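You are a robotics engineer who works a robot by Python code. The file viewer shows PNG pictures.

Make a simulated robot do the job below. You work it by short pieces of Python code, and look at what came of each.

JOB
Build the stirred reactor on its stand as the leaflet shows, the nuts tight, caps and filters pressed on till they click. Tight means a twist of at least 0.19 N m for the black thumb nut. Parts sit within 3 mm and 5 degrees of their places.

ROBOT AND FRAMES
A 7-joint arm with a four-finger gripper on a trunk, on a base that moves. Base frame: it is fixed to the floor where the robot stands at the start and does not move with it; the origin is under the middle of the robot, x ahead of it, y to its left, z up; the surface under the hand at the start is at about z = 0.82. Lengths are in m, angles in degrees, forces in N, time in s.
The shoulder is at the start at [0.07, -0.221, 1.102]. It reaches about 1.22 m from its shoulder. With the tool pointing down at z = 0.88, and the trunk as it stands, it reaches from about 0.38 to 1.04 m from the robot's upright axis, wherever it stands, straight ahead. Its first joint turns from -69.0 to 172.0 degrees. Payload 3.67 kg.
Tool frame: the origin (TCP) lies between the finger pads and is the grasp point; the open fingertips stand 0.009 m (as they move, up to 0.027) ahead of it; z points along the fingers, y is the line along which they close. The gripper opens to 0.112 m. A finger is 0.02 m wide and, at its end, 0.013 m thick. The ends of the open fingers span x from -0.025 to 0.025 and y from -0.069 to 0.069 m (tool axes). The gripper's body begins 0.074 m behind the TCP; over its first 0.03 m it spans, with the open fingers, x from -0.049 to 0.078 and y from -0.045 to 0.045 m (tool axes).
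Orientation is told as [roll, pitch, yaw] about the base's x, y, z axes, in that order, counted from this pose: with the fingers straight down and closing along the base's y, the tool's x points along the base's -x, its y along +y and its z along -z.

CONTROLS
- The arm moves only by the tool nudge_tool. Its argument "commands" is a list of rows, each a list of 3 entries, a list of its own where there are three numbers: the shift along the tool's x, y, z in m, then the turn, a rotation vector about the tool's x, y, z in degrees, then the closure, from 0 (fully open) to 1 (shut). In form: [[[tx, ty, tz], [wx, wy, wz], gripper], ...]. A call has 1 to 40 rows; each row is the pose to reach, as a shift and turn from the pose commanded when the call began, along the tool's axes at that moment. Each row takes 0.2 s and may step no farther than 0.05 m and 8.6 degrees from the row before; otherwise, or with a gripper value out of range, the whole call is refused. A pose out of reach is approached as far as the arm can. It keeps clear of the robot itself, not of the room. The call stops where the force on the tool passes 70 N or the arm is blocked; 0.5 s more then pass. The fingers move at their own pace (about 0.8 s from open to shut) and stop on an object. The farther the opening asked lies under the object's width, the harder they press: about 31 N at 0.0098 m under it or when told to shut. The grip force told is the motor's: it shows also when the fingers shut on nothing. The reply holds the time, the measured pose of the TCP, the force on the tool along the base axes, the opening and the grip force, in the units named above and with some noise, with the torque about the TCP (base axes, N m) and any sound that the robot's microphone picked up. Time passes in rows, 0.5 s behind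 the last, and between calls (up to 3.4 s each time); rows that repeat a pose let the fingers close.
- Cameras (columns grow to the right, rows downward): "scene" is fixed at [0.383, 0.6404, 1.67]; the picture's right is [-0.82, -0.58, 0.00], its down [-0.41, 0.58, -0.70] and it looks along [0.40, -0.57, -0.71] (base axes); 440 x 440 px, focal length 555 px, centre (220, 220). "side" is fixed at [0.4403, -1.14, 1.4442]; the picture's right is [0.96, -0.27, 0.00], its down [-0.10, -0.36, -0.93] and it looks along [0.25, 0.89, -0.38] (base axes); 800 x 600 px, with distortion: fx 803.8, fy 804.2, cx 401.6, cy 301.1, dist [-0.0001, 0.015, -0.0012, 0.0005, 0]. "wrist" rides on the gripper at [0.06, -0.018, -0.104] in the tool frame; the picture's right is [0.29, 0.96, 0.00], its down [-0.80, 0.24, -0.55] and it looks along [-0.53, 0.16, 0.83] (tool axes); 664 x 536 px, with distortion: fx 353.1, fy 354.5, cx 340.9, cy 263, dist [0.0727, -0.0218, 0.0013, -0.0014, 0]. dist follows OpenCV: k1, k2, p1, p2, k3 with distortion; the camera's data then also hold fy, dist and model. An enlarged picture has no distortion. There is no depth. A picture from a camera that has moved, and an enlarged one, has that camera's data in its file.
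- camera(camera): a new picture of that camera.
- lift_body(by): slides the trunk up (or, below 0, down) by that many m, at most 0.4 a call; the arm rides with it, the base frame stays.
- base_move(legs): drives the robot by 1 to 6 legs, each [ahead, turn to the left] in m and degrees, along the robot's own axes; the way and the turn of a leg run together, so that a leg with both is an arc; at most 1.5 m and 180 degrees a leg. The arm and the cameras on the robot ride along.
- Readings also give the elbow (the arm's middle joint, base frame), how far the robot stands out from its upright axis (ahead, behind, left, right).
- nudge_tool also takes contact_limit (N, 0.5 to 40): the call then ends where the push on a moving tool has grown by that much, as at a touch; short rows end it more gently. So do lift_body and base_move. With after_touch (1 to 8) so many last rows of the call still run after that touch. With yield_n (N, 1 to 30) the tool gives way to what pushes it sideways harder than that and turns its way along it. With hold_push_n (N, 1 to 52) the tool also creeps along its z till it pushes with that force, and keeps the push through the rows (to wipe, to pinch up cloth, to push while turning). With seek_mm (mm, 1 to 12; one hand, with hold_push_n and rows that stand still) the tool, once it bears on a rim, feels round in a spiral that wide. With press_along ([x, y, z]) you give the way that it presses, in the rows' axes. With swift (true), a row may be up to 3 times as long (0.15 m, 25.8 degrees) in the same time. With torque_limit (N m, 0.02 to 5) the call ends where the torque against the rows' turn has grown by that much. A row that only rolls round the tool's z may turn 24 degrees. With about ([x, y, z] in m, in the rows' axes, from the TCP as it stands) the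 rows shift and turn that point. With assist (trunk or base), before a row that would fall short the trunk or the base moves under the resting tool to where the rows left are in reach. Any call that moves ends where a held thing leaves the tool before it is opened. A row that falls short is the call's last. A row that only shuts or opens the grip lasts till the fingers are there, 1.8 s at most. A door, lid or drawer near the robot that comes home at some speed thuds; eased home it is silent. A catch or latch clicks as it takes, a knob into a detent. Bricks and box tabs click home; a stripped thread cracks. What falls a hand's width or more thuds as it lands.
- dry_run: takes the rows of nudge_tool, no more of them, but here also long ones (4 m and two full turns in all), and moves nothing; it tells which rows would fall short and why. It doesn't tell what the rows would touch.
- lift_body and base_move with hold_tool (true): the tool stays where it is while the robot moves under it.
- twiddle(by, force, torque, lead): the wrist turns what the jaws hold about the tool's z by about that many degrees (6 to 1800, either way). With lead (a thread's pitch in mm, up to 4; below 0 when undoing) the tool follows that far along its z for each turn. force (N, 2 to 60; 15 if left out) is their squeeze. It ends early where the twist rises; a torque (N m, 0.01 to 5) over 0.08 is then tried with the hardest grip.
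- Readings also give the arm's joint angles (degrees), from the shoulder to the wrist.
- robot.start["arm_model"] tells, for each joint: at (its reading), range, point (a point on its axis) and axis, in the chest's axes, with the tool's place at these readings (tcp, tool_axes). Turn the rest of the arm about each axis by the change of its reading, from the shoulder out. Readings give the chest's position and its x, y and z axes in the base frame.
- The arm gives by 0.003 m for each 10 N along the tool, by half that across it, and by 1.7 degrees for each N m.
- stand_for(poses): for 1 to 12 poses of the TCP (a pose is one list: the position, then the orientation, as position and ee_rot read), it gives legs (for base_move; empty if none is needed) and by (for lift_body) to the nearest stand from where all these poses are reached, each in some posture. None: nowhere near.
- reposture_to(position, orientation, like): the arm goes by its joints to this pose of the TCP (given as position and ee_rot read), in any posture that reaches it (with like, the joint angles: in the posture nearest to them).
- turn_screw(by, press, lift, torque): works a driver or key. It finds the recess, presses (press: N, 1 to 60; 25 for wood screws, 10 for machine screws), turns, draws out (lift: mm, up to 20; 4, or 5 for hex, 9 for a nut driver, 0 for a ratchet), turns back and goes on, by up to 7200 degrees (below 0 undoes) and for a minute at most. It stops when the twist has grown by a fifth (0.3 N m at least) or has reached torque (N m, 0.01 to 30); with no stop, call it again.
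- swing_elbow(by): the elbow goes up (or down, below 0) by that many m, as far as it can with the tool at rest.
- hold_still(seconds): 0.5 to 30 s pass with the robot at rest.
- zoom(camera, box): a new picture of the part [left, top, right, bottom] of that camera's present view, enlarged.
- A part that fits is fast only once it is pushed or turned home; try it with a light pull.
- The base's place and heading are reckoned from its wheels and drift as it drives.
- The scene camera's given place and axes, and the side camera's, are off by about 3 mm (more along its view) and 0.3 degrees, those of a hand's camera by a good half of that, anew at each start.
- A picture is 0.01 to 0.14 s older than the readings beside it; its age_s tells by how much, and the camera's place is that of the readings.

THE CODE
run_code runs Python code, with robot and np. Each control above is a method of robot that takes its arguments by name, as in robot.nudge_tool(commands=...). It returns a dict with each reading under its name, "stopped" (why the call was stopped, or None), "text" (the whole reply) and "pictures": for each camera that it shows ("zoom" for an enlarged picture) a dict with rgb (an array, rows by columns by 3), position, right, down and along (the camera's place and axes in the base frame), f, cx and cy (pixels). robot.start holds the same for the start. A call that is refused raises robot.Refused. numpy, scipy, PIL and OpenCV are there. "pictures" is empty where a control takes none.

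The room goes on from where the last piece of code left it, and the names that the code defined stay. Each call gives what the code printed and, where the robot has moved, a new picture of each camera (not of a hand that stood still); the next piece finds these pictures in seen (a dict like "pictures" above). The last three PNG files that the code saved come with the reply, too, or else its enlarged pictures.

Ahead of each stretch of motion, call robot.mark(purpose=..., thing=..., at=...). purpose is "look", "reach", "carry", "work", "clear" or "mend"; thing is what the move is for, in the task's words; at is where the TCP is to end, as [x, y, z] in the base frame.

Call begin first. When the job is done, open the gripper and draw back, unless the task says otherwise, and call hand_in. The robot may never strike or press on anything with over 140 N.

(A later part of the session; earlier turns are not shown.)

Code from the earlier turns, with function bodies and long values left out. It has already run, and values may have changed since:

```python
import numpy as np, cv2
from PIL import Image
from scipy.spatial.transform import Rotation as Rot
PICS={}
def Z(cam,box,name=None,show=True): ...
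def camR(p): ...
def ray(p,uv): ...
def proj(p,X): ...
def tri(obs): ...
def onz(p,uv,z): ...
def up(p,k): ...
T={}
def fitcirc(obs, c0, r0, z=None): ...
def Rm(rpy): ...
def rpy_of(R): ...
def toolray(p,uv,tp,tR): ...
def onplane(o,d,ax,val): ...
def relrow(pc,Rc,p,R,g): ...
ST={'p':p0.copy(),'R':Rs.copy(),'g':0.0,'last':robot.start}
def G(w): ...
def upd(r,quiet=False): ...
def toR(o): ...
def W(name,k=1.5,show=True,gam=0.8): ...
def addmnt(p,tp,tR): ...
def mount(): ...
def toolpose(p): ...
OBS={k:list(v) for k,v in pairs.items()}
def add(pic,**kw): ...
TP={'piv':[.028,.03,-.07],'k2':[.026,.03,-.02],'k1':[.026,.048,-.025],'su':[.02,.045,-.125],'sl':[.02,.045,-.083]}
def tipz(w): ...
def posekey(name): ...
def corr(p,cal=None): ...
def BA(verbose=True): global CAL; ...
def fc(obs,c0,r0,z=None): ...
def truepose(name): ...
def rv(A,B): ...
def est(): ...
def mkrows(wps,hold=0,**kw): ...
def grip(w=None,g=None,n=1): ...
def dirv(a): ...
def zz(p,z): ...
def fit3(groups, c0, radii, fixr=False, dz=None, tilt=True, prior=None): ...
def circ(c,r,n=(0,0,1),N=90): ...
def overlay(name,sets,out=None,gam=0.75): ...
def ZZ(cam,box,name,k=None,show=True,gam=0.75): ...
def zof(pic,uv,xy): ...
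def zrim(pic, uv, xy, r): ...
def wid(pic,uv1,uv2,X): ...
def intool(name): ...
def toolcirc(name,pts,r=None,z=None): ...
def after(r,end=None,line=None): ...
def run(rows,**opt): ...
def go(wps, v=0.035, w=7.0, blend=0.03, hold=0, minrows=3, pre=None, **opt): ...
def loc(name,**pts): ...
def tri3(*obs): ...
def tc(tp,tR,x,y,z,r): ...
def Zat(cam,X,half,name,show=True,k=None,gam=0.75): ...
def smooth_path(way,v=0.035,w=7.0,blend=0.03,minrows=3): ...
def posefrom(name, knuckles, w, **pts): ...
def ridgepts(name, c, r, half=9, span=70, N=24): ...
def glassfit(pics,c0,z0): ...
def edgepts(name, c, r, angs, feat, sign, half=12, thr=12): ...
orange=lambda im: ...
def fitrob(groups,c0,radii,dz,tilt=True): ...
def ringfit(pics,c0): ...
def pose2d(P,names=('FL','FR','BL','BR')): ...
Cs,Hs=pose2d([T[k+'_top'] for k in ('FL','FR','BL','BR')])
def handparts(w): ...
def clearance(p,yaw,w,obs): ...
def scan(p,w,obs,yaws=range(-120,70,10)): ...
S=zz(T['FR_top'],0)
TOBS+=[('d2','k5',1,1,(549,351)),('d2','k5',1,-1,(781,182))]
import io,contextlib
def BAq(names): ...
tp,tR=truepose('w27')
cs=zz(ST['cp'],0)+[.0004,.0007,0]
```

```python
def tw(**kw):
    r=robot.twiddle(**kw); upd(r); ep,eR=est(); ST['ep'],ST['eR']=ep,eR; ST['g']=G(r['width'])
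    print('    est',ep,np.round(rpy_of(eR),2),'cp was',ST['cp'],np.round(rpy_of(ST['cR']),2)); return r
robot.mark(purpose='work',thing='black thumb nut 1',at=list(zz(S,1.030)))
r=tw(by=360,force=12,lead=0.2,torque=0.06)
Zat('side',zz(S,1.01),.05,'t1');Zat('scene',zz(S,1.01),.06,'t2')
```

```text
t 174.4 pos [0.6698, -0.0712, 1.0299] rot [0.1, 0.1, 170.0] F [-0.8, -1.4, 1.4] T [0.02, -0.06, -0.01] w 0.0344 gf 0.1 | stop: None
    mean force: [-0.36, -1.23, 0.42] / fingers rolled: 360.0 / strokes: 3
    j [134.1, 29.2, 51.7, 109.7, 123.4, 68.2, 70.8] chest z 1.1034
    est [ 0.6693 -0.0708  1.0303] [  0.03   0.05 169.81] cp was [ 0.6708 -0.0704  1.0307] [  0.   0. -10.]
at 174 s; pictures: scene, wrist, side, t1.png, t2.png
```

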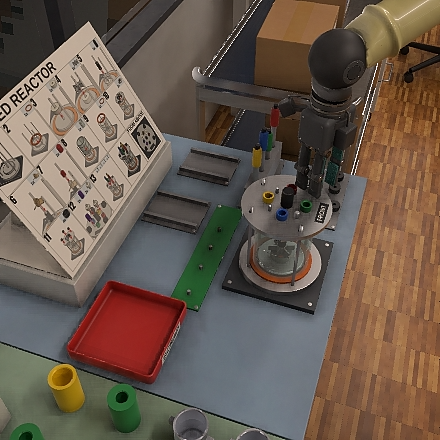

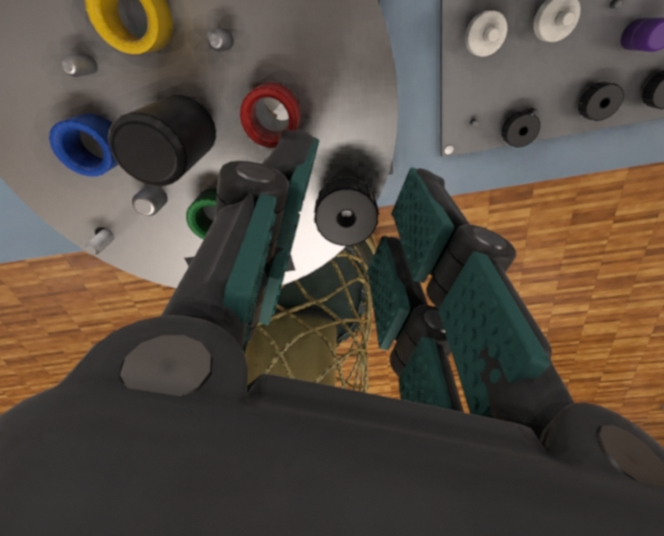

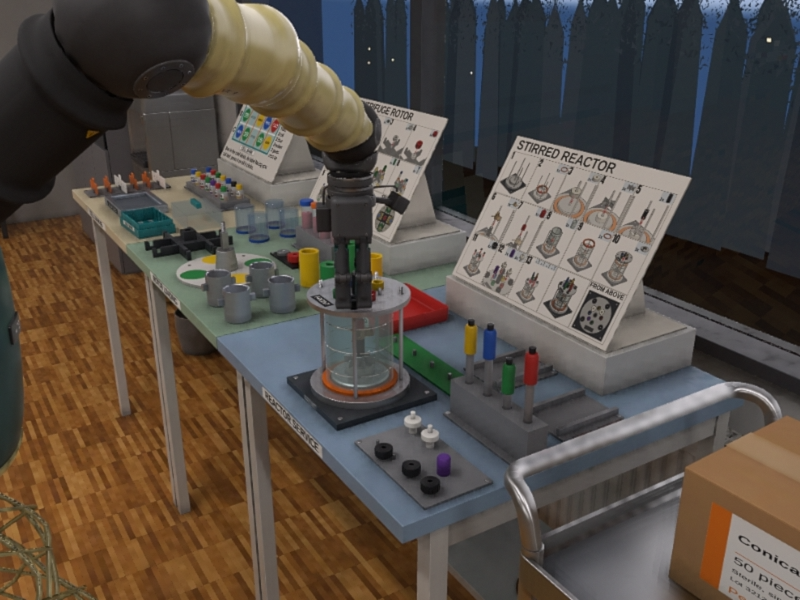

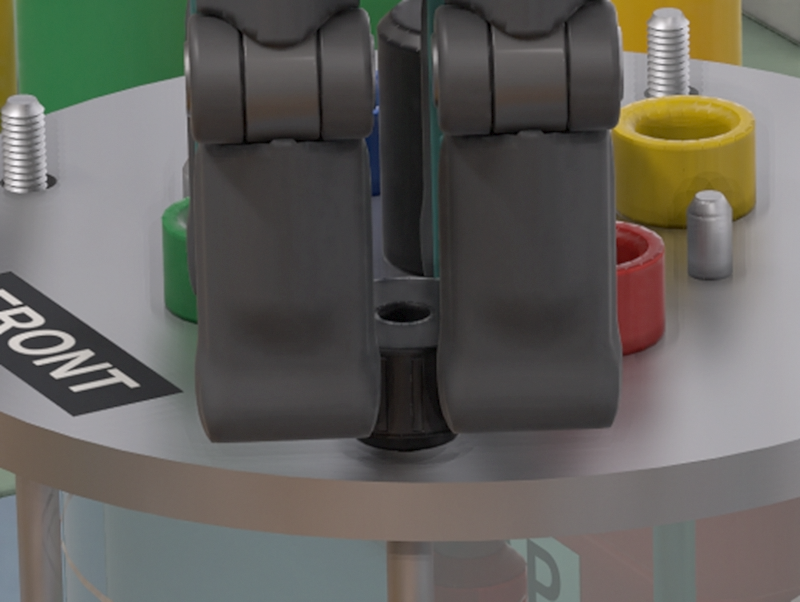

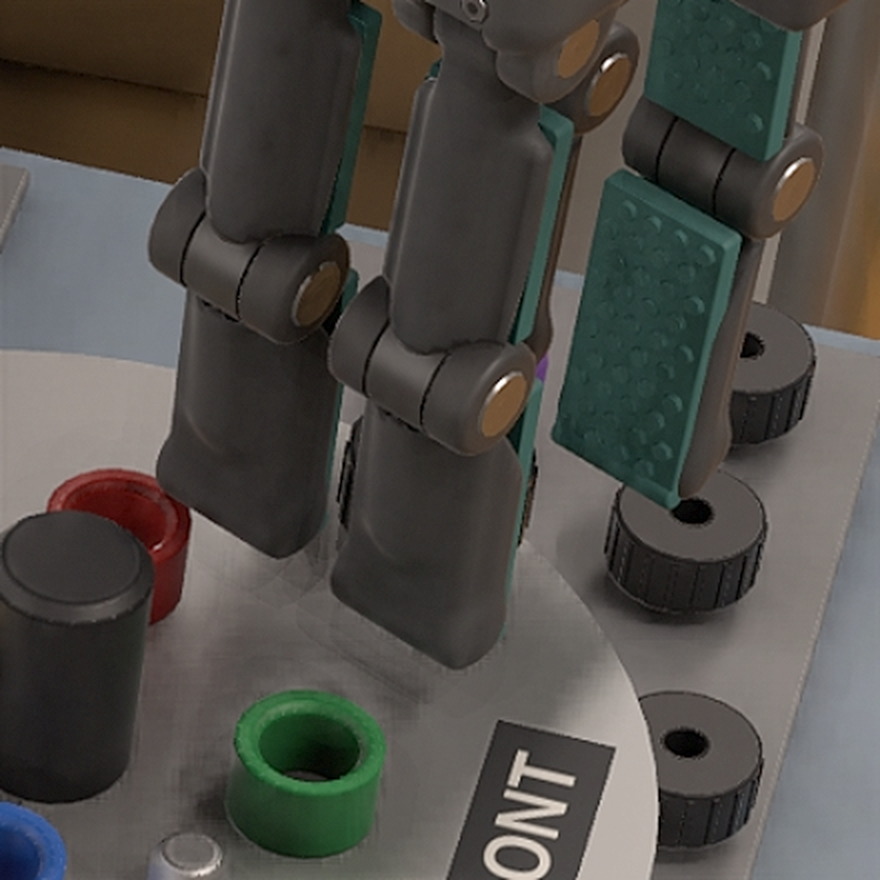

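```python
print('nut top',zof('t1',(404,312),S))
ZZ('wrist',[20,0,600,380],'w29',k=2)
```

```text
nut top 1.0083442865581482
at 174 s; pictures: w29.png
```

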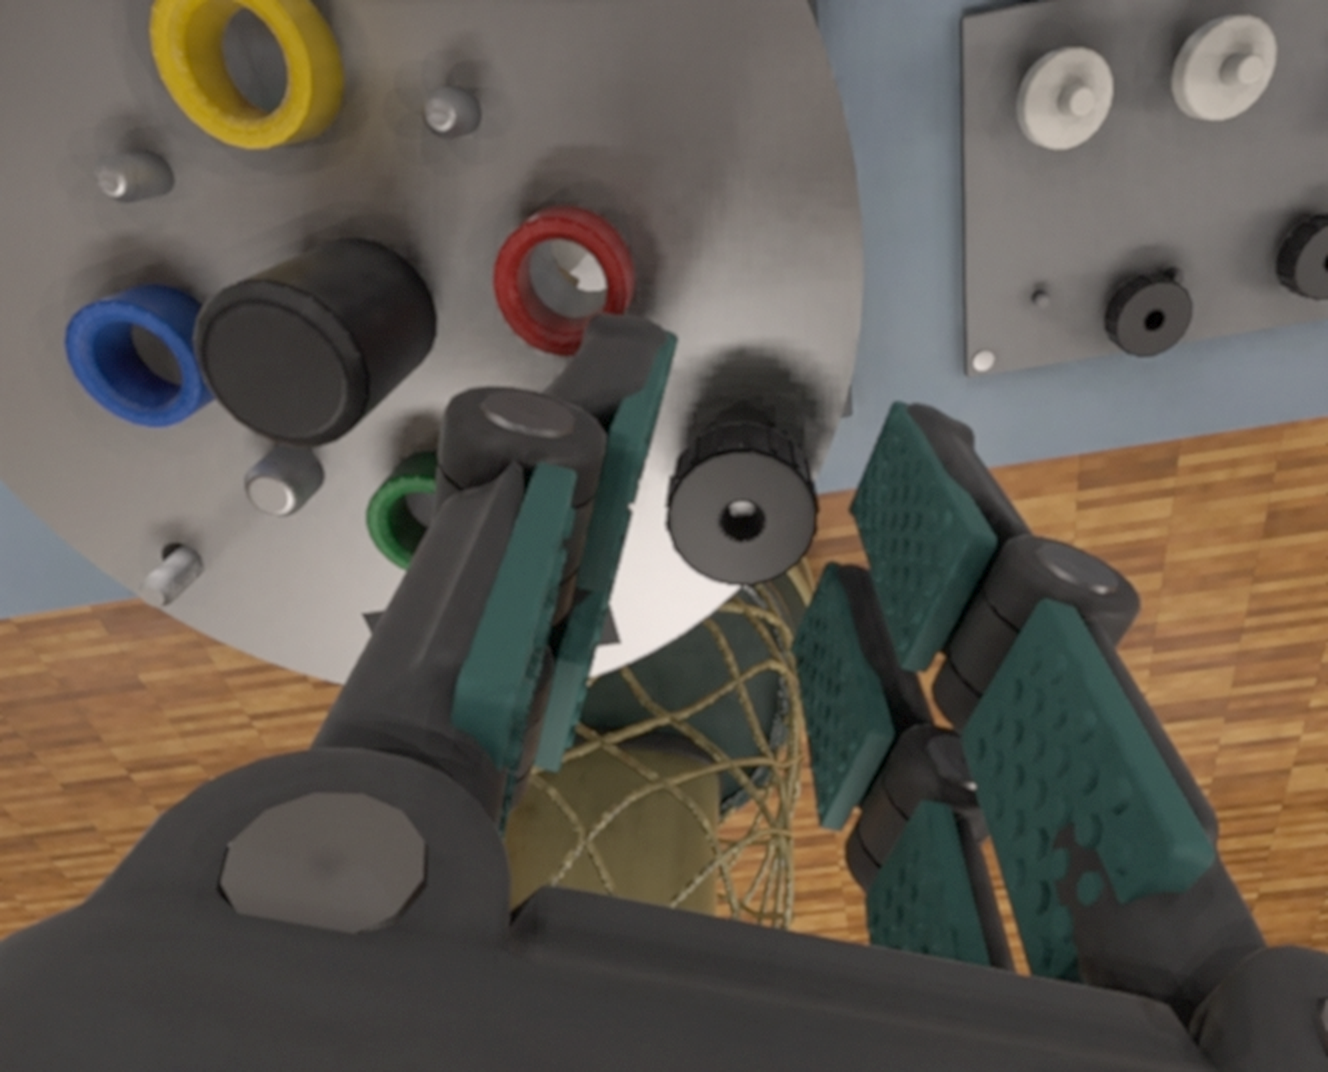

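```python
ST['cp']=ST['cp']-[0,0,.0002]; ST['cR']=Rm([0,0,170]); ST['g']=G(.0344)
tp,tR=posefrom('w29',[('t2',-1,-1,(505,403)),('t2',-1,1,(795,189))],.0344,LpR=(442,117),LpL=(111,181),LpP=(269,493),FL_top=(157,590),trayS1=(983,361),nut2=(1154,320),filt1=(1081,102),filt2=(1249,70))
print('tips',tp[2]-tipz(.0344),'stud in tool',tR.T@(zz(S,1.0083)-tp)*1000, onz(intool('w29'),(742,520),tp[2]-1.0083)*1000)
T['Lr']=onz(corr('w29'),(563,286),1.0025);print(T['Lr'],np.linalg.norm(zz(T['Lr'],0)-S))
print(robot.dry_run(commands=[[[0,0,0],[0,0,-a],ST['g']] for a in range(24,260,24)])['text'])
print(robot.dry_run(commands=[[[0,0,0],[0,0,a],ST['g']] for a in range(24,150,24)])['text'])
print(ST['last']['elbow'])
```

```text
loc [ 0.6701 -0.071   1.0311] [ -0.     0.16 169.88] shift mm [ 1.32 -0.5   0.48] max res 1.7 true-cmd [-0.73 -0.58  0.65]
tips 1.0039855537403555 stud in tool [ 0.2848  0.0625 22.8249] [ 0.1202  0.1606 22.8241]
[ 0.7022 -0.0408  1.0025] 0.04395172491518528
every row is in reach
would fall short: row 6 (row 6: joint 5, 7 at its end (1 is at the shoulder); short by 0.001 m and 10.0 degrees; another posture of the arm reaches the last pose; with assist the robot looks for a place from which the rows are in reach)
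[0.4239, -0.4498, 1.4111]
at 174 s; pictures: scene, wrist, side
```

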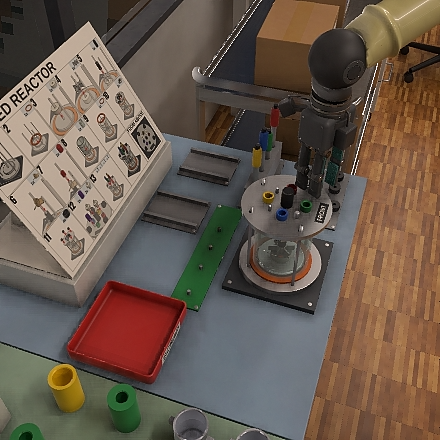

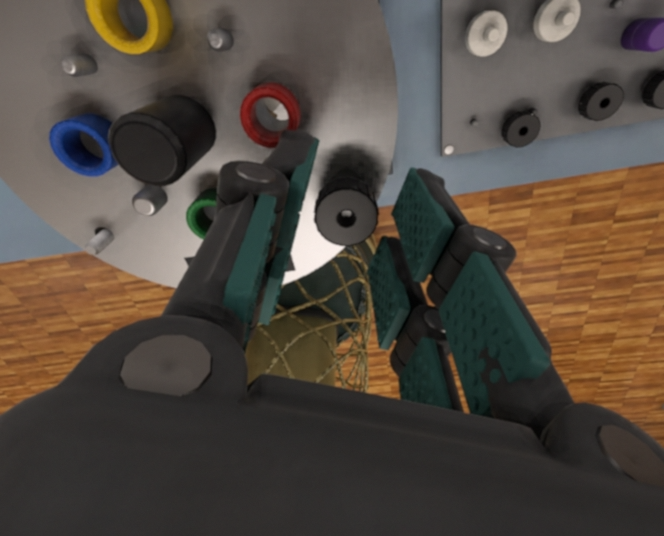

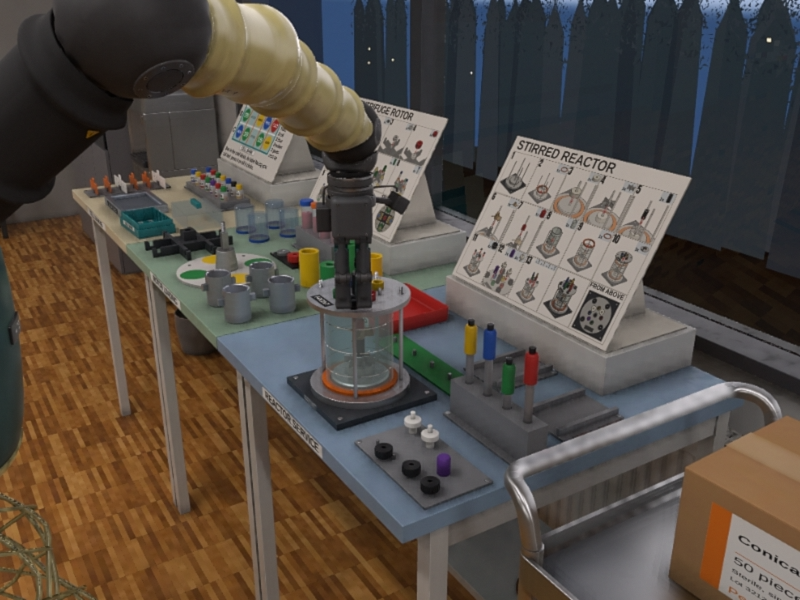

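```python
r=robot.hold_still(seconds=1.0); upd(r)
Zat('scene',T['Lr']+[-.008,-.006,0],.025,'t2');ZZ('wrist',[255,105,335,170],'t3')
```

```text
t 175.4 pos [0.6698, -0.0711, 1.0299] rot [0.1, 0.1, 170.0] F [-0.4, -1.0, 2.5] T [-0.03, 0.0, -0.02] w 0.0344 gf 0.0 | stop: None
    mean force: [-0.83, -0.74, 1.42]
    j [134.1, 29.2, 51.7, 109.7, 123.3, 68.2, 70.8] chest z 1.1034
at 175 s; pictures: scene, wrist, side, t2.png, t3.png
```

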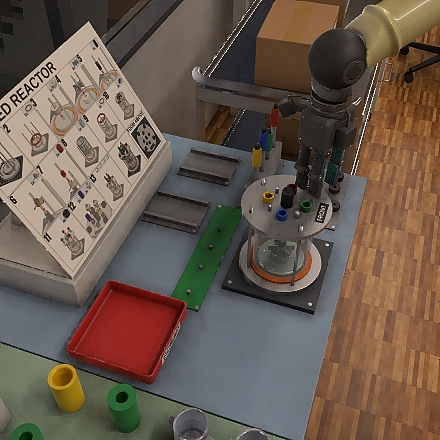

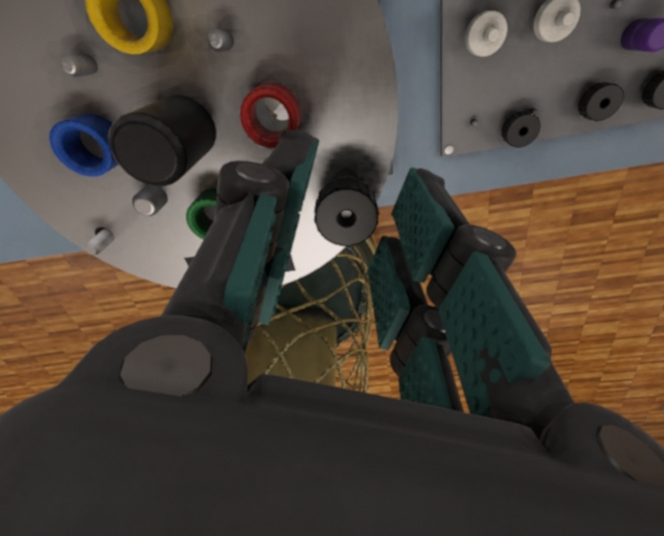

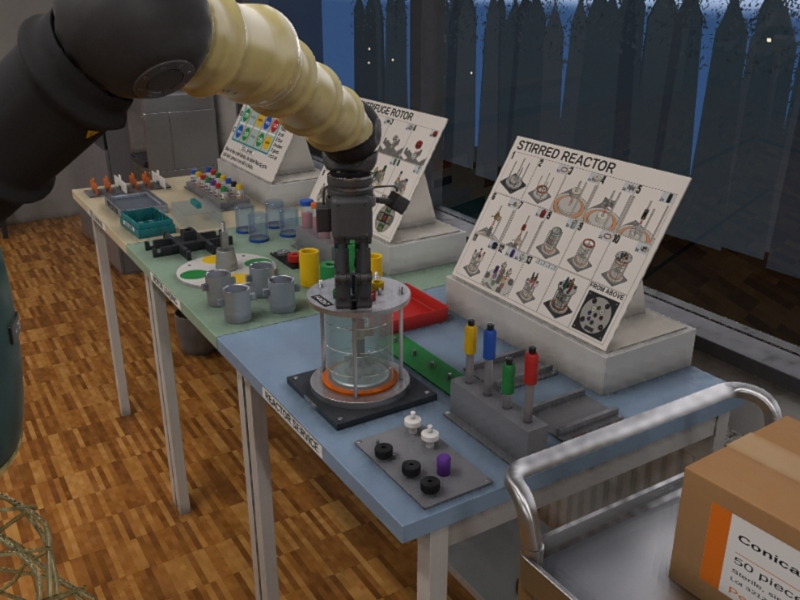

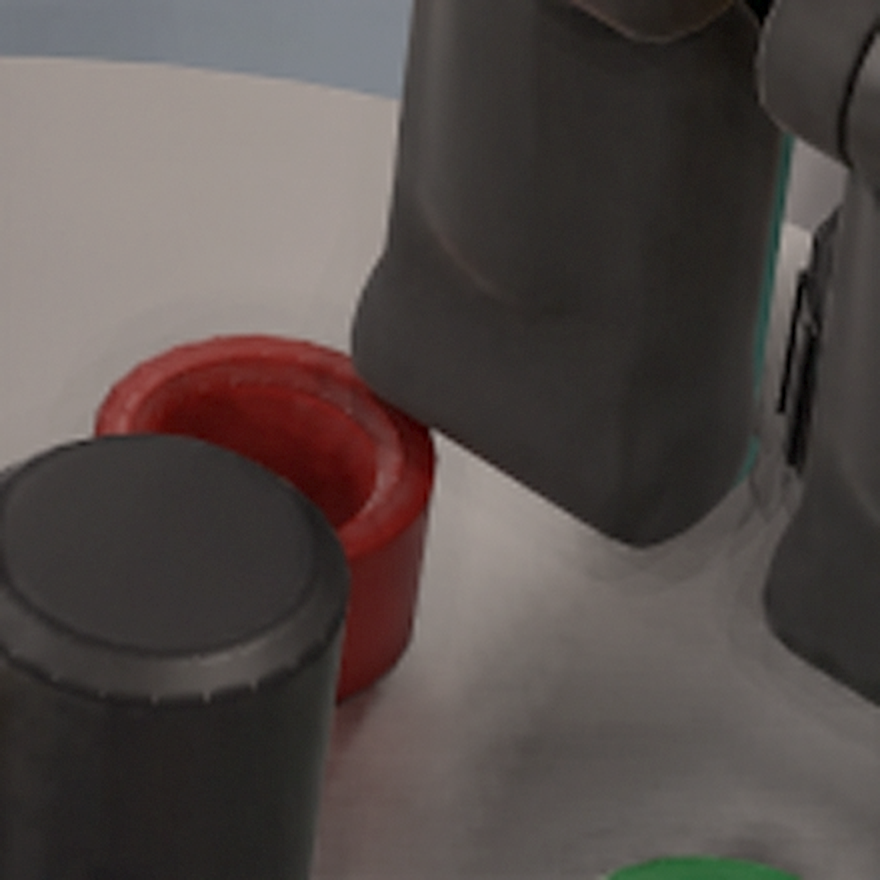

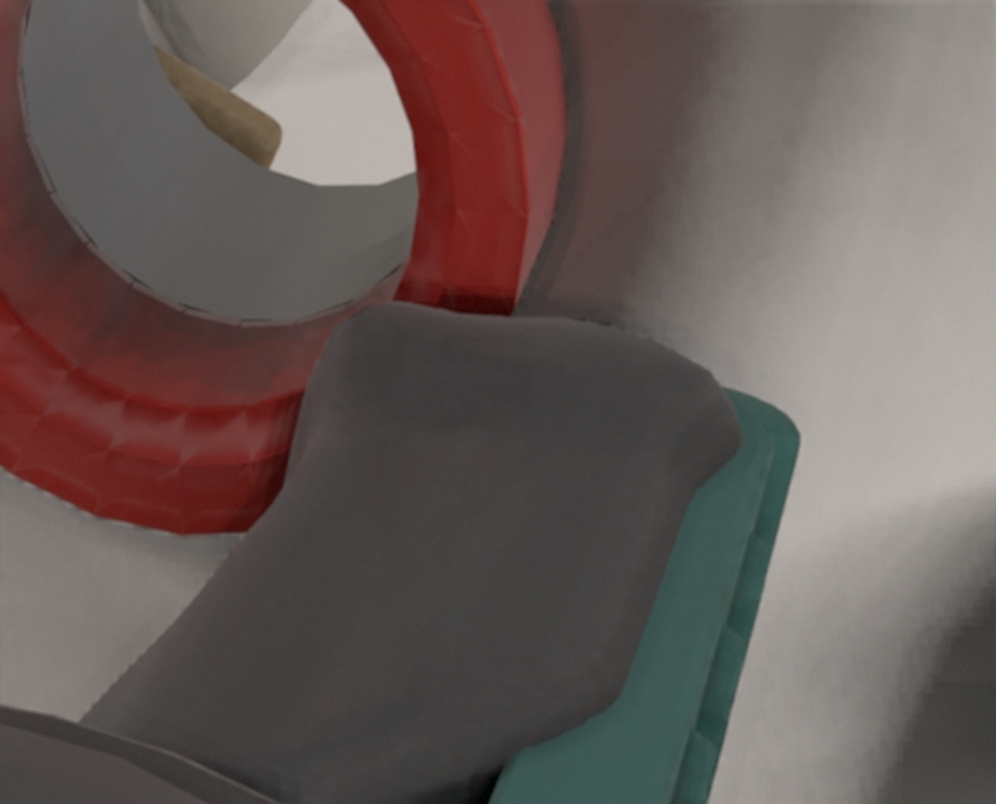

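```python
def rollsteps(a,step=23.5):
    n=int(np.ceil(abs(a)/step))+1; w=np.ones(n); w[0]=w[-1]=0.5; return list(np.cumsum(w)/w.sum()*a)
def regrip(back,zwork,wopen=.032,wgrip=.019,lift=.002,S=None):
    # open, lift a little, roll back, come down to zwork, close
    Rc=ST['cR']; sh=lambda p:[float(x) for x in Rc.T@(np.array(p)-ST['cp'])]
    xy=ST['cp'] if S is None else S
    go_=G(wopen) if ST['g']>G(wopen)+.001 else ST['g']; rows=[]
    if go_!=ST['g']: rows.append([[0,0,0],[0,0,0],go_])
    rows.append([sh(zz(xy,zwork+lift)),[0,0,0],go_])
    rows+=[[sh(zz(xy,zwork+lift)),[0,0,-a],go_] for a in rollsteps(back)]
    rows+=[[sh(zz(xy,zwork)),[0,0,-back],go_],[sh(zz(xy,zwork)),[0,0,-back],G(wgrip)]]
    return run(rows)
def stroke(a,lim,step=23.5,**kw):
    rows=[[[0,0,0],[0,0,x],ST['g']] for x in rollsteps(a,step)]; R0_=ST['cR'].copy(); p0_=ST['cp'].copy(); j0=ST['last']['joint angles'][6]
    r=run(rows,torque_limit=lim,**kw)
    if r['stopped']:
        y=Rot.from_matrix(R0_.T@ST['eR']).as_rotvec(degrees=True)[2]; ST['cp']=p0_; ST['cR']=R0_@Rot.from_rotvec([0,0,y],degrees=True).as_matrix()
    print('    joint 7 moved',round(r['joint angles'][6]-j0,1)); return r
regrip(216,1.0316)
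r=stroke(288,0.1)
Zat('side',zz(S,1.01),.05,'t1');ZZ('wrist',[100,0,600,380],'w30',k=1.5)
```

```text
rows 14 t 178.8 pos [0.6706, -0.0698, 1.0307] rot [0.0, 0.2, 26.1] F [-0.8, -0.5, 0.4] T [-0.03, 0.04, 0.0] w 0.0224 gf 7.5 | stop: None
    joints allow a turn about the tool's z of: [350.0, -40.0]
    j [113.6, 37.2, 78.1, 109.4, 108.6, 86.7, -136.3] chest z 1.1033
    est [ 0.6703 -0.0699  1.0308] [-0.09  0.29 26.04] est-cmd mm [-0.52  0.52 -0.82] read-cam [ 0.65  0.17 -0.16]
rows 14 t 182.0 pos [0.6711, -0.0712, 1.0305] rot [0.2, 0.1, 97.7] F [0.2, 1.5, -0.1] T [-0.04, 0.05, 0.01] w 0.0222 gf 7.2 | stop: None
    joints allow a turn about the tool's z of: [60.0, -320.0]
    j [142.6, 21.6, 39.3, 109.7, 134.5, 59.0, 134.8] chest z 1.1038
    est [ 0.6701 -0.0715  1.0303] [ 0.03  0.06 97.77] est-cmd mm [-0.67 -1.07 -1.34] read-cam [1.96 0.55 0.47]
    joint 7 moved 271.1
at 182 s; pictures: scene, wrist, side, t1.png, w30.png
```

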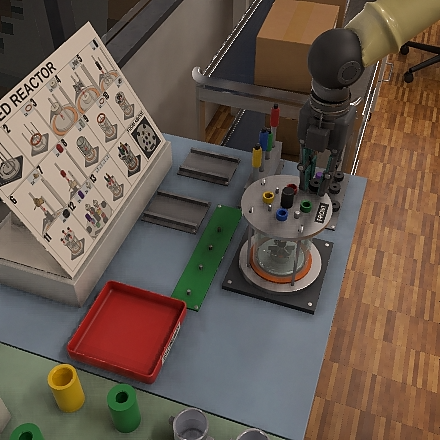

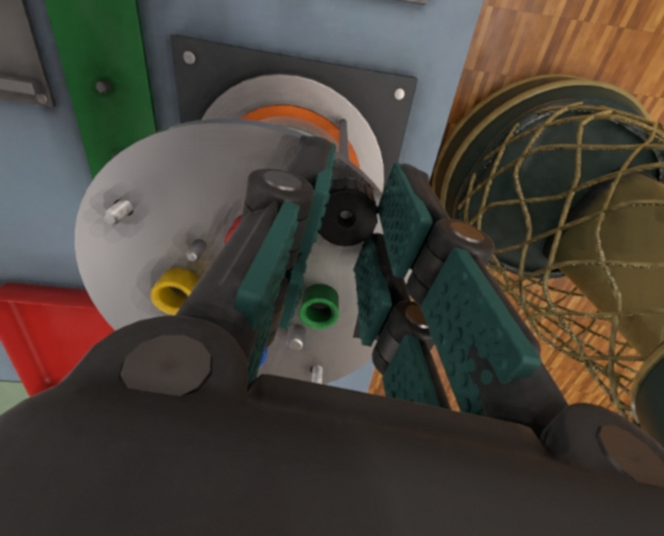

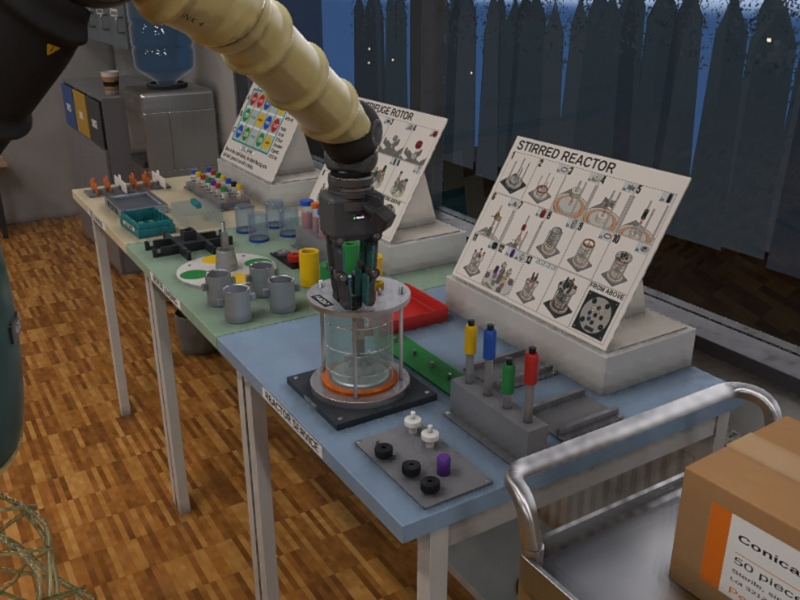

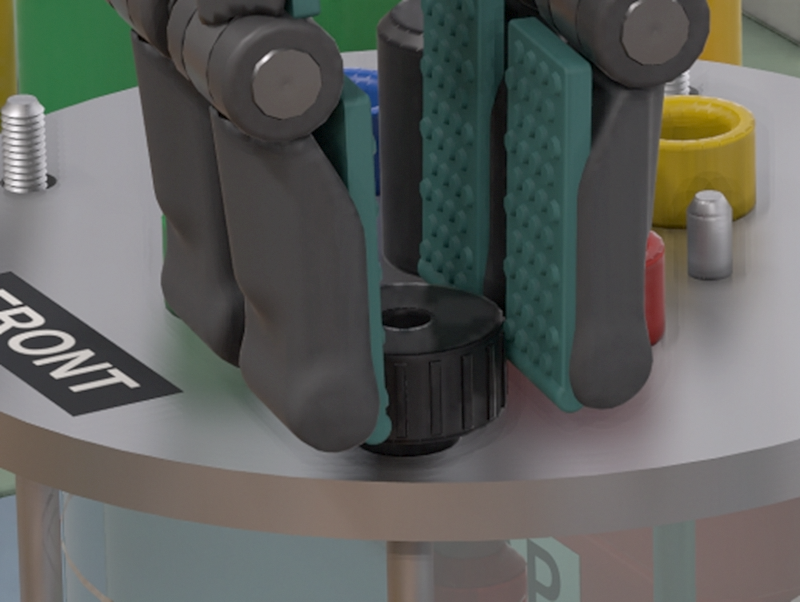

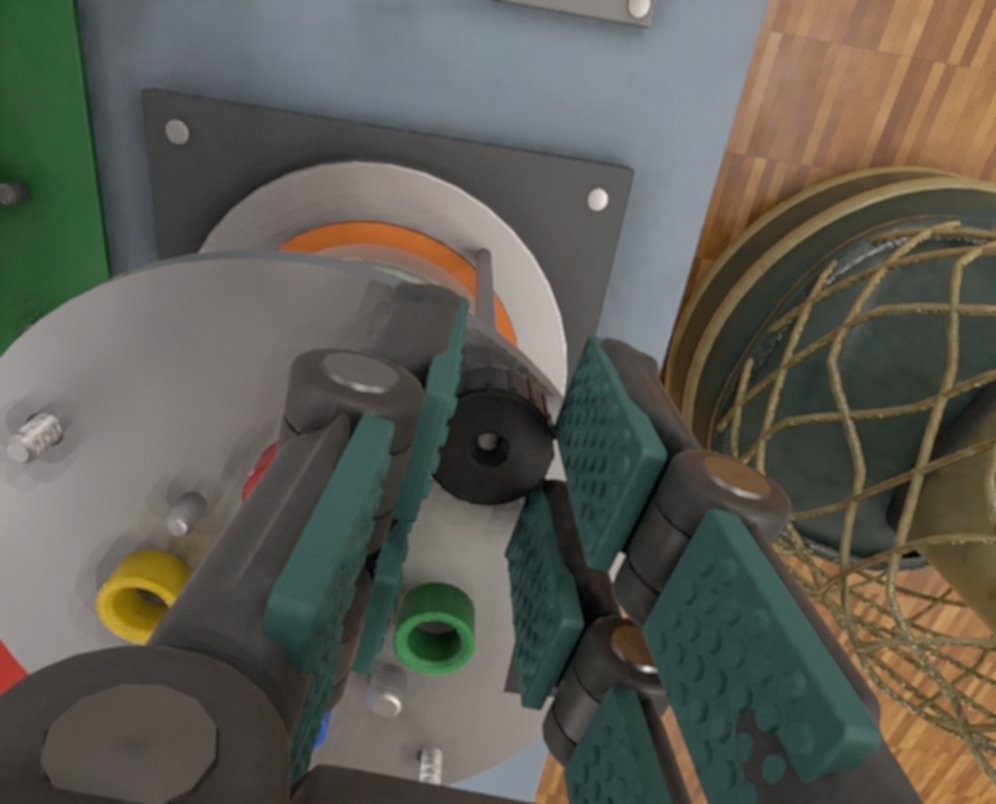

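```python
robot.mark(purpose='work',thing='black thumb nut',at=[0.6708,-0.0704,1.0316])
r=regrip(288,1.0318)
r=stroke(288,0.1)
print(r['text'])
```

```text
rows 18 t 186.4 pos [0.6711, -0.0709, 1.032] rot [0.0, 0.0, 25.8] F [1.2, 0.3, -0.5] T [0.06, -0.02, 0.0] w 0.0225 gf 9.5 | stop: None
    joints allow a turn about the tool's z of: [350.0, -40.0]
    j [112.9, 37.5, 79.0, 109.6, 108.0, 87.1, -135.9] chest z 1.1039
    est [ 0.6707 -0.0705  1.032 ] [ 0.05  0.05 25.8 ] est-cmd mm [-0.07 -0.08  0.18] read-cam [ 0.76 -0.82  0.04]
rows 14 t 189.6 pos [0.6697, -0.071, 1.032] rot [0.1, 0.3, 97.8] F [0.3, 1.9, 0.5] T [0.06, 0.03, 0.01] w 0.0225 gf 9.3 | stop: None
    joints allow a turn about the tool's z of: [60.0, -320.0]
    j [142.2, 22.0, 40.1, 109.6, 133.7, 59.8, 135.4] chest z 1.1026
    est [ 0.6696 -0.0701  1.0313] [ 0.11  0.39 97.6 ] est-cmd mm [-1.15  0.33 -0.49] read-cam [ 0.11 -1.84  1.38]
    joint 7 moved 271.3
time: 189.6
position: [0.6697, -0.071, 1.032]
ee_rot: [0.1, 0.3, 97.8]
contact_force: [0.3, 1.9, 0.5]
ft_torque: [0.06, 0.03, 0.01]
width: 0.0225
grip_force: 9.3
joint angles: [142.2, 22.0, 40.1, 109.6, 133.7, 59.8, 135.4]
elbow: [0.3915, -0.3975, 1.4748]
joints allow a turn about the tool's z of: [60.0, -320.0]
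trunk travel left (down, up): [-0.552, 0.288]
robot x, y, heading: [0.0024, -0.0005, -0.0]
stands out: [0.737, 0.28, 0.3, 0.485]
chest position: [0.0013, -0.0002, 1.1026]
chest axes: [[1.0, 0.0001, -0.0002], [-0.0001, 1.0, -0.0003], [0.0002, 0.0003, 1.0]]
at 190 s; pictures: scene, wrist, side
```

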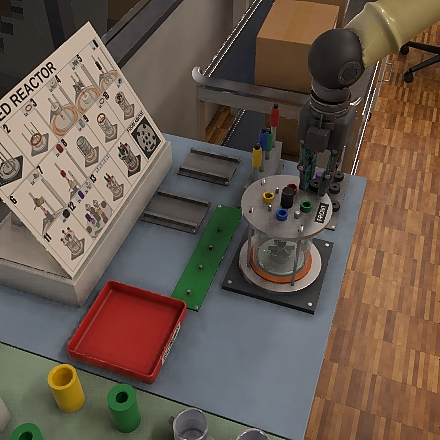

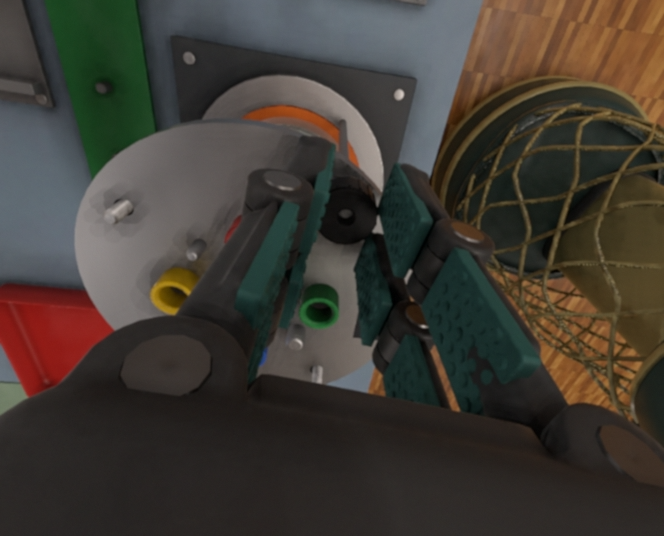

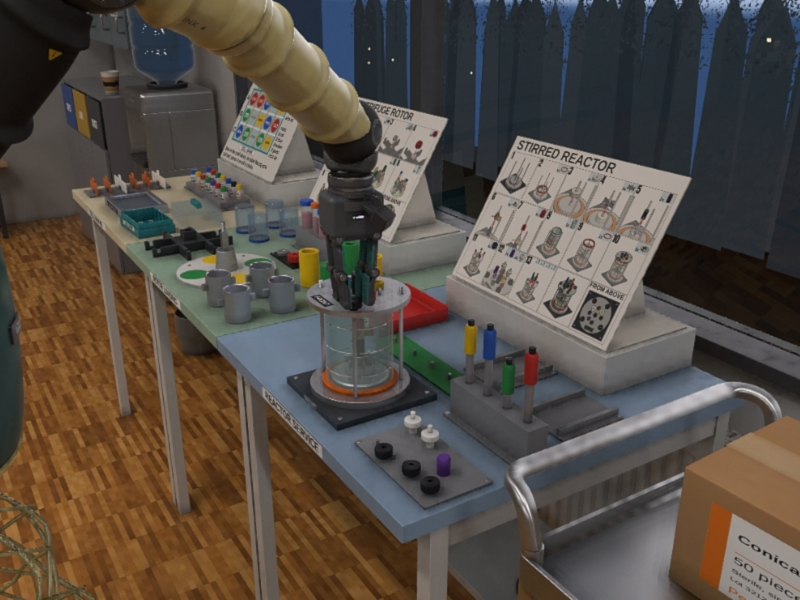

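```python
q=Zat('side',zz(S,1.0),0.04,'n4')
q2=Zat('scene',zz(S,1.0),0.05,'n5')
q3=ZZ('wrist',[280,150,420,280],'n6')
```

```text
at 190 s; pictures: n4.png, n5.png, n6.png
```

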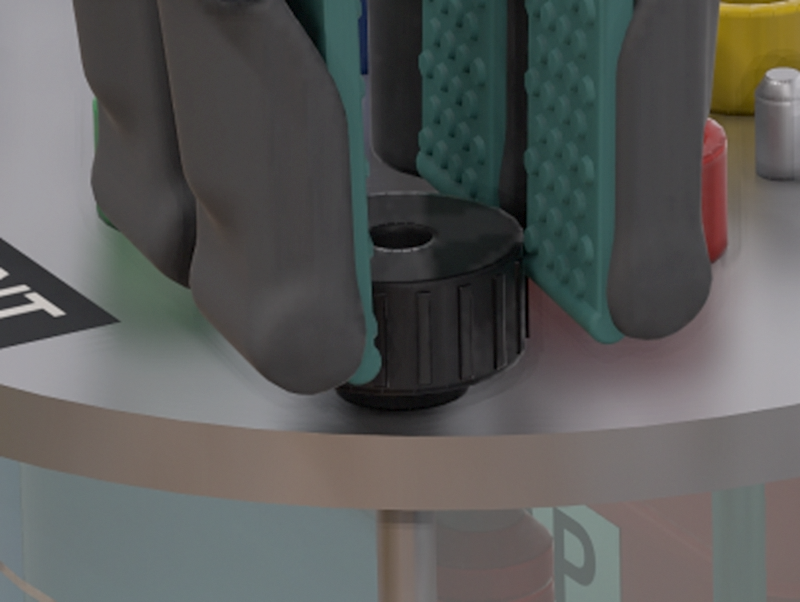

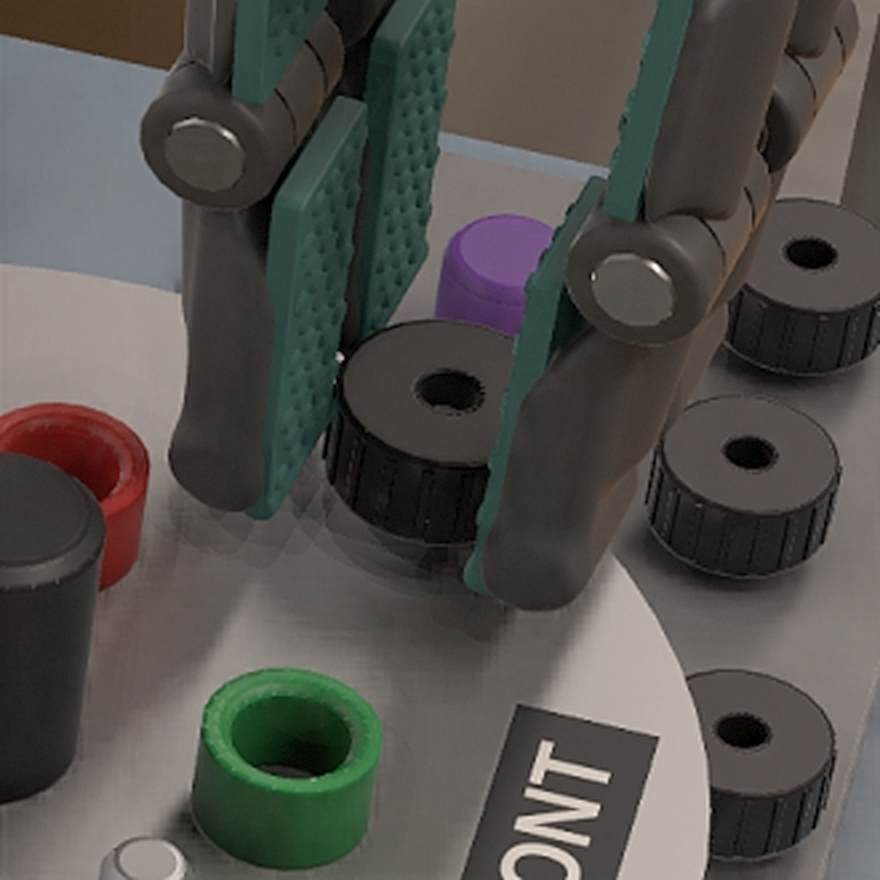

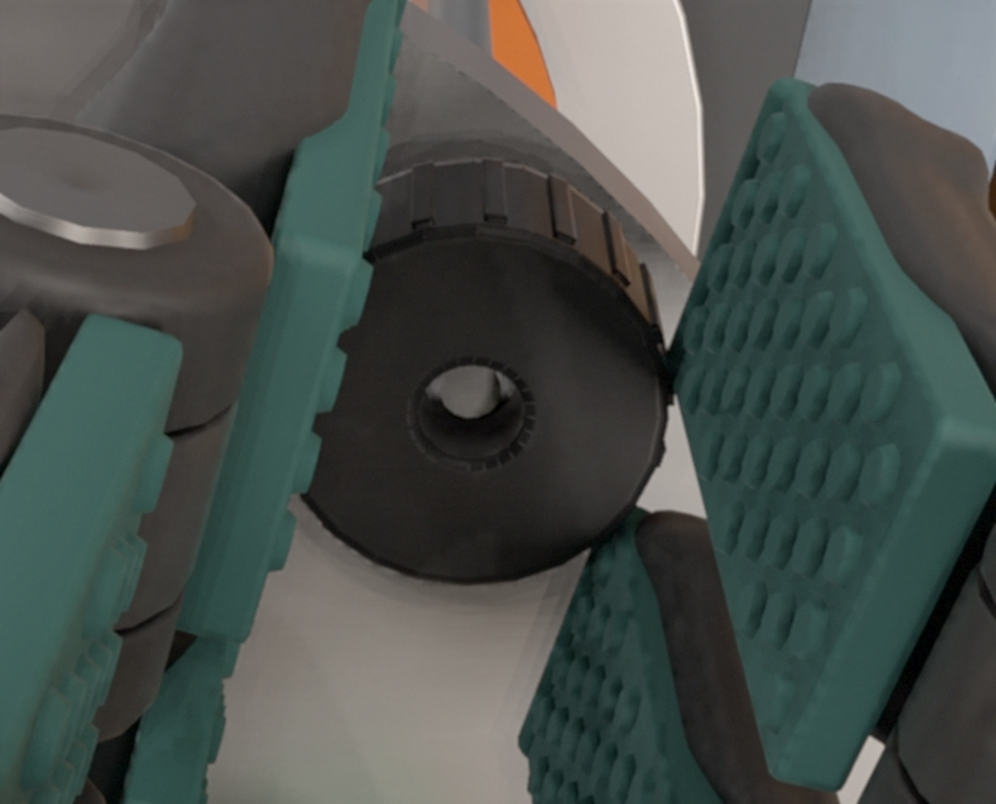

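```python
print([k for k in PICS if k.startswith('n')])
print('top from side',zof('n4',(401,236),S),' scene',zof('n5',(449,390),S))
tri3(('n4',(401,236)),('n5',(449,390)))
print('foot rim',zrim('n4',(403,410),S,0.007))
for n in ['n1','n2','n3']:
    if n in PICS: print(n,PICS[n]['cam'],PICS[n]['rgb'].shape)
overlay('n4',[circ(zz(S,0.9908),0.007,N=40),circ(zz(S,1.0068),0.003,N=20)],'t_o1')
Image.fromarray((255*(PICS['n3']['rgb']/255.)**.75).astype(np.uint8)).save('t_o2.png')
```

```text
['n1', 'n2', 'n3', 'n4', 'n5', 'n6']
top from side 1.0066818332357141  scene 1.0069348603320125
tri [ 0.6706 -0.0714  1.0067] [0.12, 0.12]
foot rim 0.9906939335865494
n1 side (602, 800, 3)
n2 side (602, 800, 3)
n3 scene (880, 880, 3)
at 190 s; pictures: t_o1.png, t_o2.png
```

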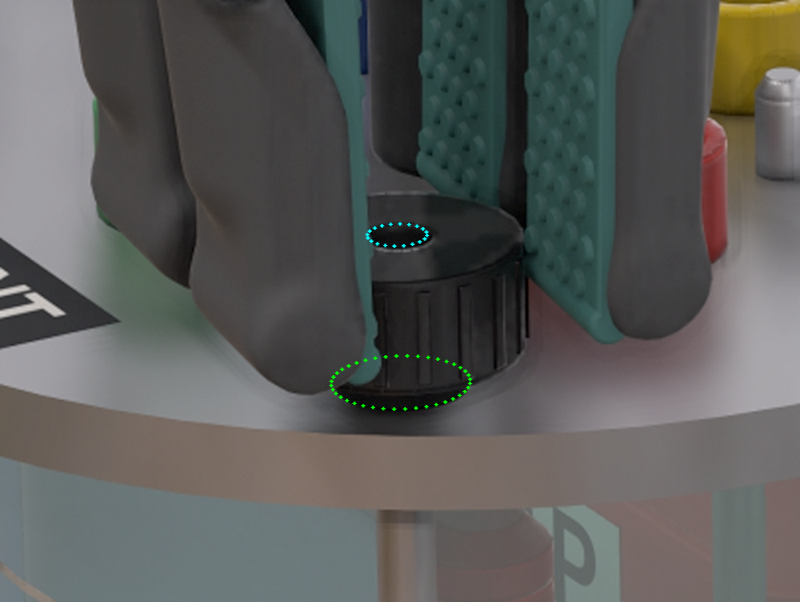

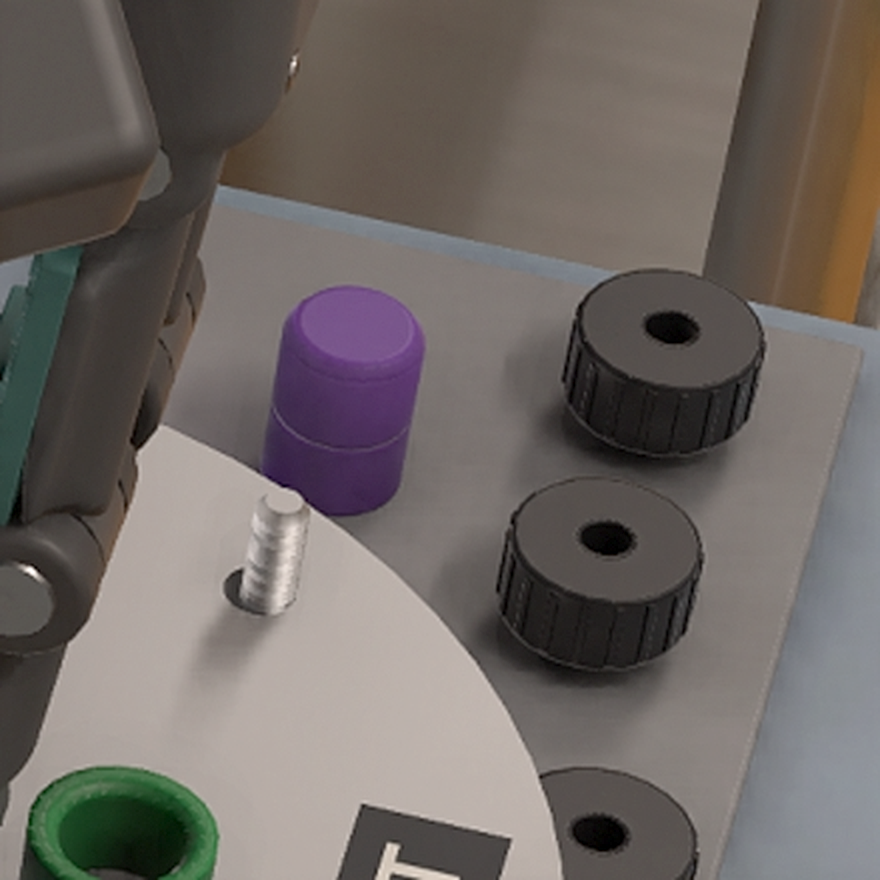

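```python
robot.mark(purpose='work',thing='black thumb nut',at=[0.6708,-0.0704,1.0316])
r=regrip(288,1.0316,wgrip=.013)
r=stroke(200,0.13,step=6)
print(r['text'])
q=Zat('side',zz(Cs,1.0),0.1,'n7')
```

```text
rows 18 t 194.0 pos [0.6715, -0.0714, 1.0316] rot [0.2, -0.1, 25.7] F [-1.3, -1.4, 0.6] T [-0.02, 0.06, -0.02] w 0.0221 gf 25.9 | stop: None
    joints allow a turn about the tool's z of: [350.0, -40.0]
    j [112.5, 37.5, 79.2, 109.6, 107.8, 87.2, -135.6] chest z 1.104
    est [ 0.6712 -0.0704  1.0306] [ 0.12 -0.07 25.68] est-cmd mm [ 0.44  0.02 -0.99] read-cam [ 0.54 -2.02  1.97]
rows 35 t 203.6 pos [0.6714, -0.0714, 1.0311] rot [0.0, -0.2, -160.7] F [-1.5, 2.1, 0.3] T [-0.03, -0.03, -0.06] w 0.0221 gf 25.5 | stop: stopped in row 33: the torque grew by the amount asked; the commanded pose is now the measured one
    joints allow a turn about the tool's z of: [160.0, -220.0] / stopped in row 33: the torque grew by the amount asked; the commanded pose is now the measured one
    j [129.2, 32.1, 58.2, 109.5, 119.2, 73.0, 44.2] chest z 1.1029
    est [ 0.6707 -0.0715  1.0307] [   0.     -0.32 -160.73] est-cmd mm [-0.13 -1.07 -0.86] read-cam [1.47 0.16 0.73]
    joint 7 moved 179.8
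time: 203.6
position: [0.6714, -0.0714, 1.0311]
ee_rot: [0.0, -0.2, -160.7]
contact_force: [-1.5, 2.1, 0.3]
ft_torque: [-0.03, -0.03, -0.06]
width: 0.0221
grip_force: 25.5
joint angles: [129.2, 32.1, 58.2, 109.5, 119.2, 73.0, 44.2]
elbow: [0.4379, -0.4691, 1.3792]
joints allow a turn about the tool's z of: [160.0, -220.0]
trunk travel left (down, up): [-0.551, 0.289]
robot x, y, heading: [0.0024, -0.0005, -0.0]
stands out: [0.748, 0.28, 0.3, 0.564]
chest position: [0.0003, -0.0003, 1.1029]
chest axes: [[1.0, 0.0, -0.0001], [0.0, 1.0, 0.0002], [0.0001, -0.0002, 1.0]]
stopped in row 33: the torque grew by the amount asked; the commanded pose is now the measured one
at 204 s; pictures: scene, wrist, side, n7.png
```

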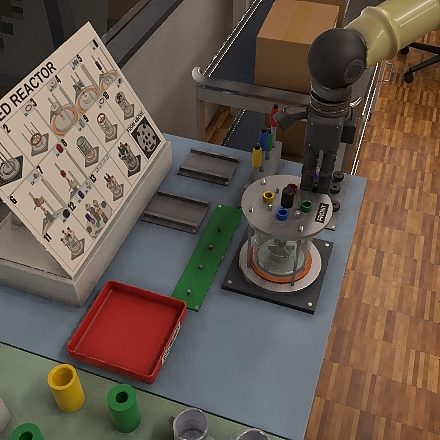

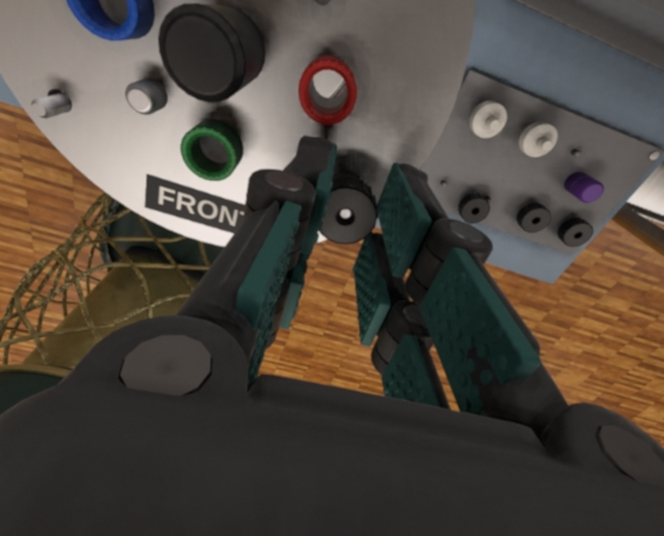

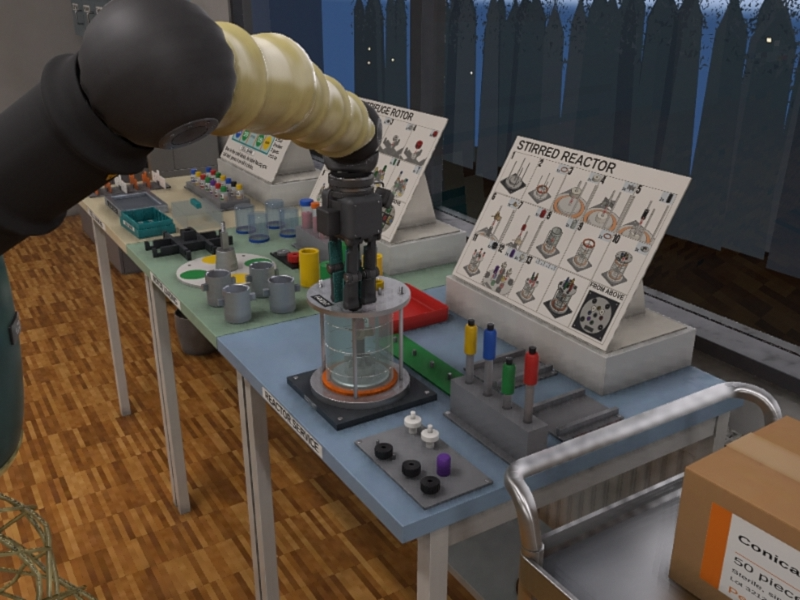

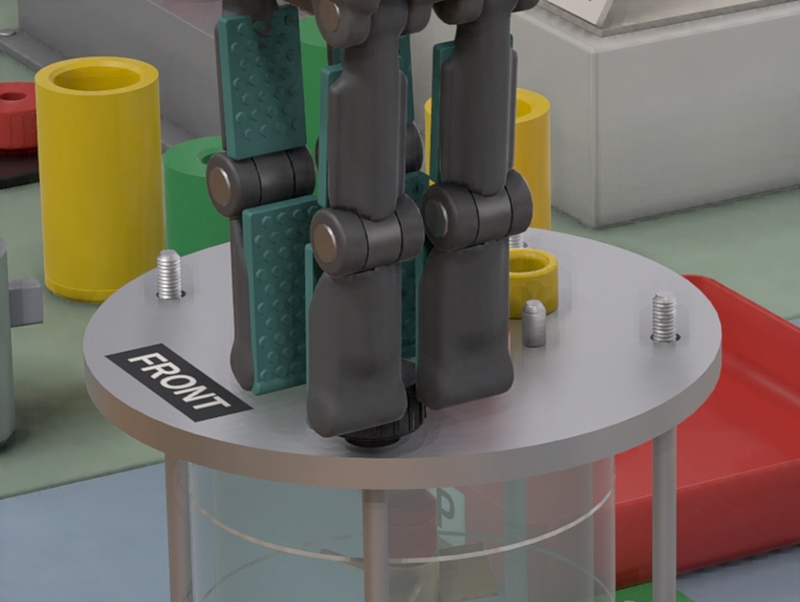

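```python
Cl=zz(Cs,0.9908)+[.0008,.0006,0]
overlay('n7',[circ(Cl,0.080,N=120)],'t_o1')
q=Zat('scene',zz(Cs,1.0),0.1,'n8',show=False)
overlay('n8',[circ(Cl,0.080,N=120)],'t_o2')
q=ZZ('wrist',[280,150,420,280],'n9')
print(robot.start.keys())
```

```text
dict_keys(['stopped', 'text', 'time', 'position', 'ee_rot', 'contact_force', 'ft_torque', 'width', 'grip_force', 'joint angles', 'elbow', 'trunk travel left (down, up)', 'robot x, y, heading', 'stands out', 'chest position', 'chest axes', 'pictures', 'arm_model'])
at 204 s; pictures: t_o1.png, t_o2.png, n9.png
```

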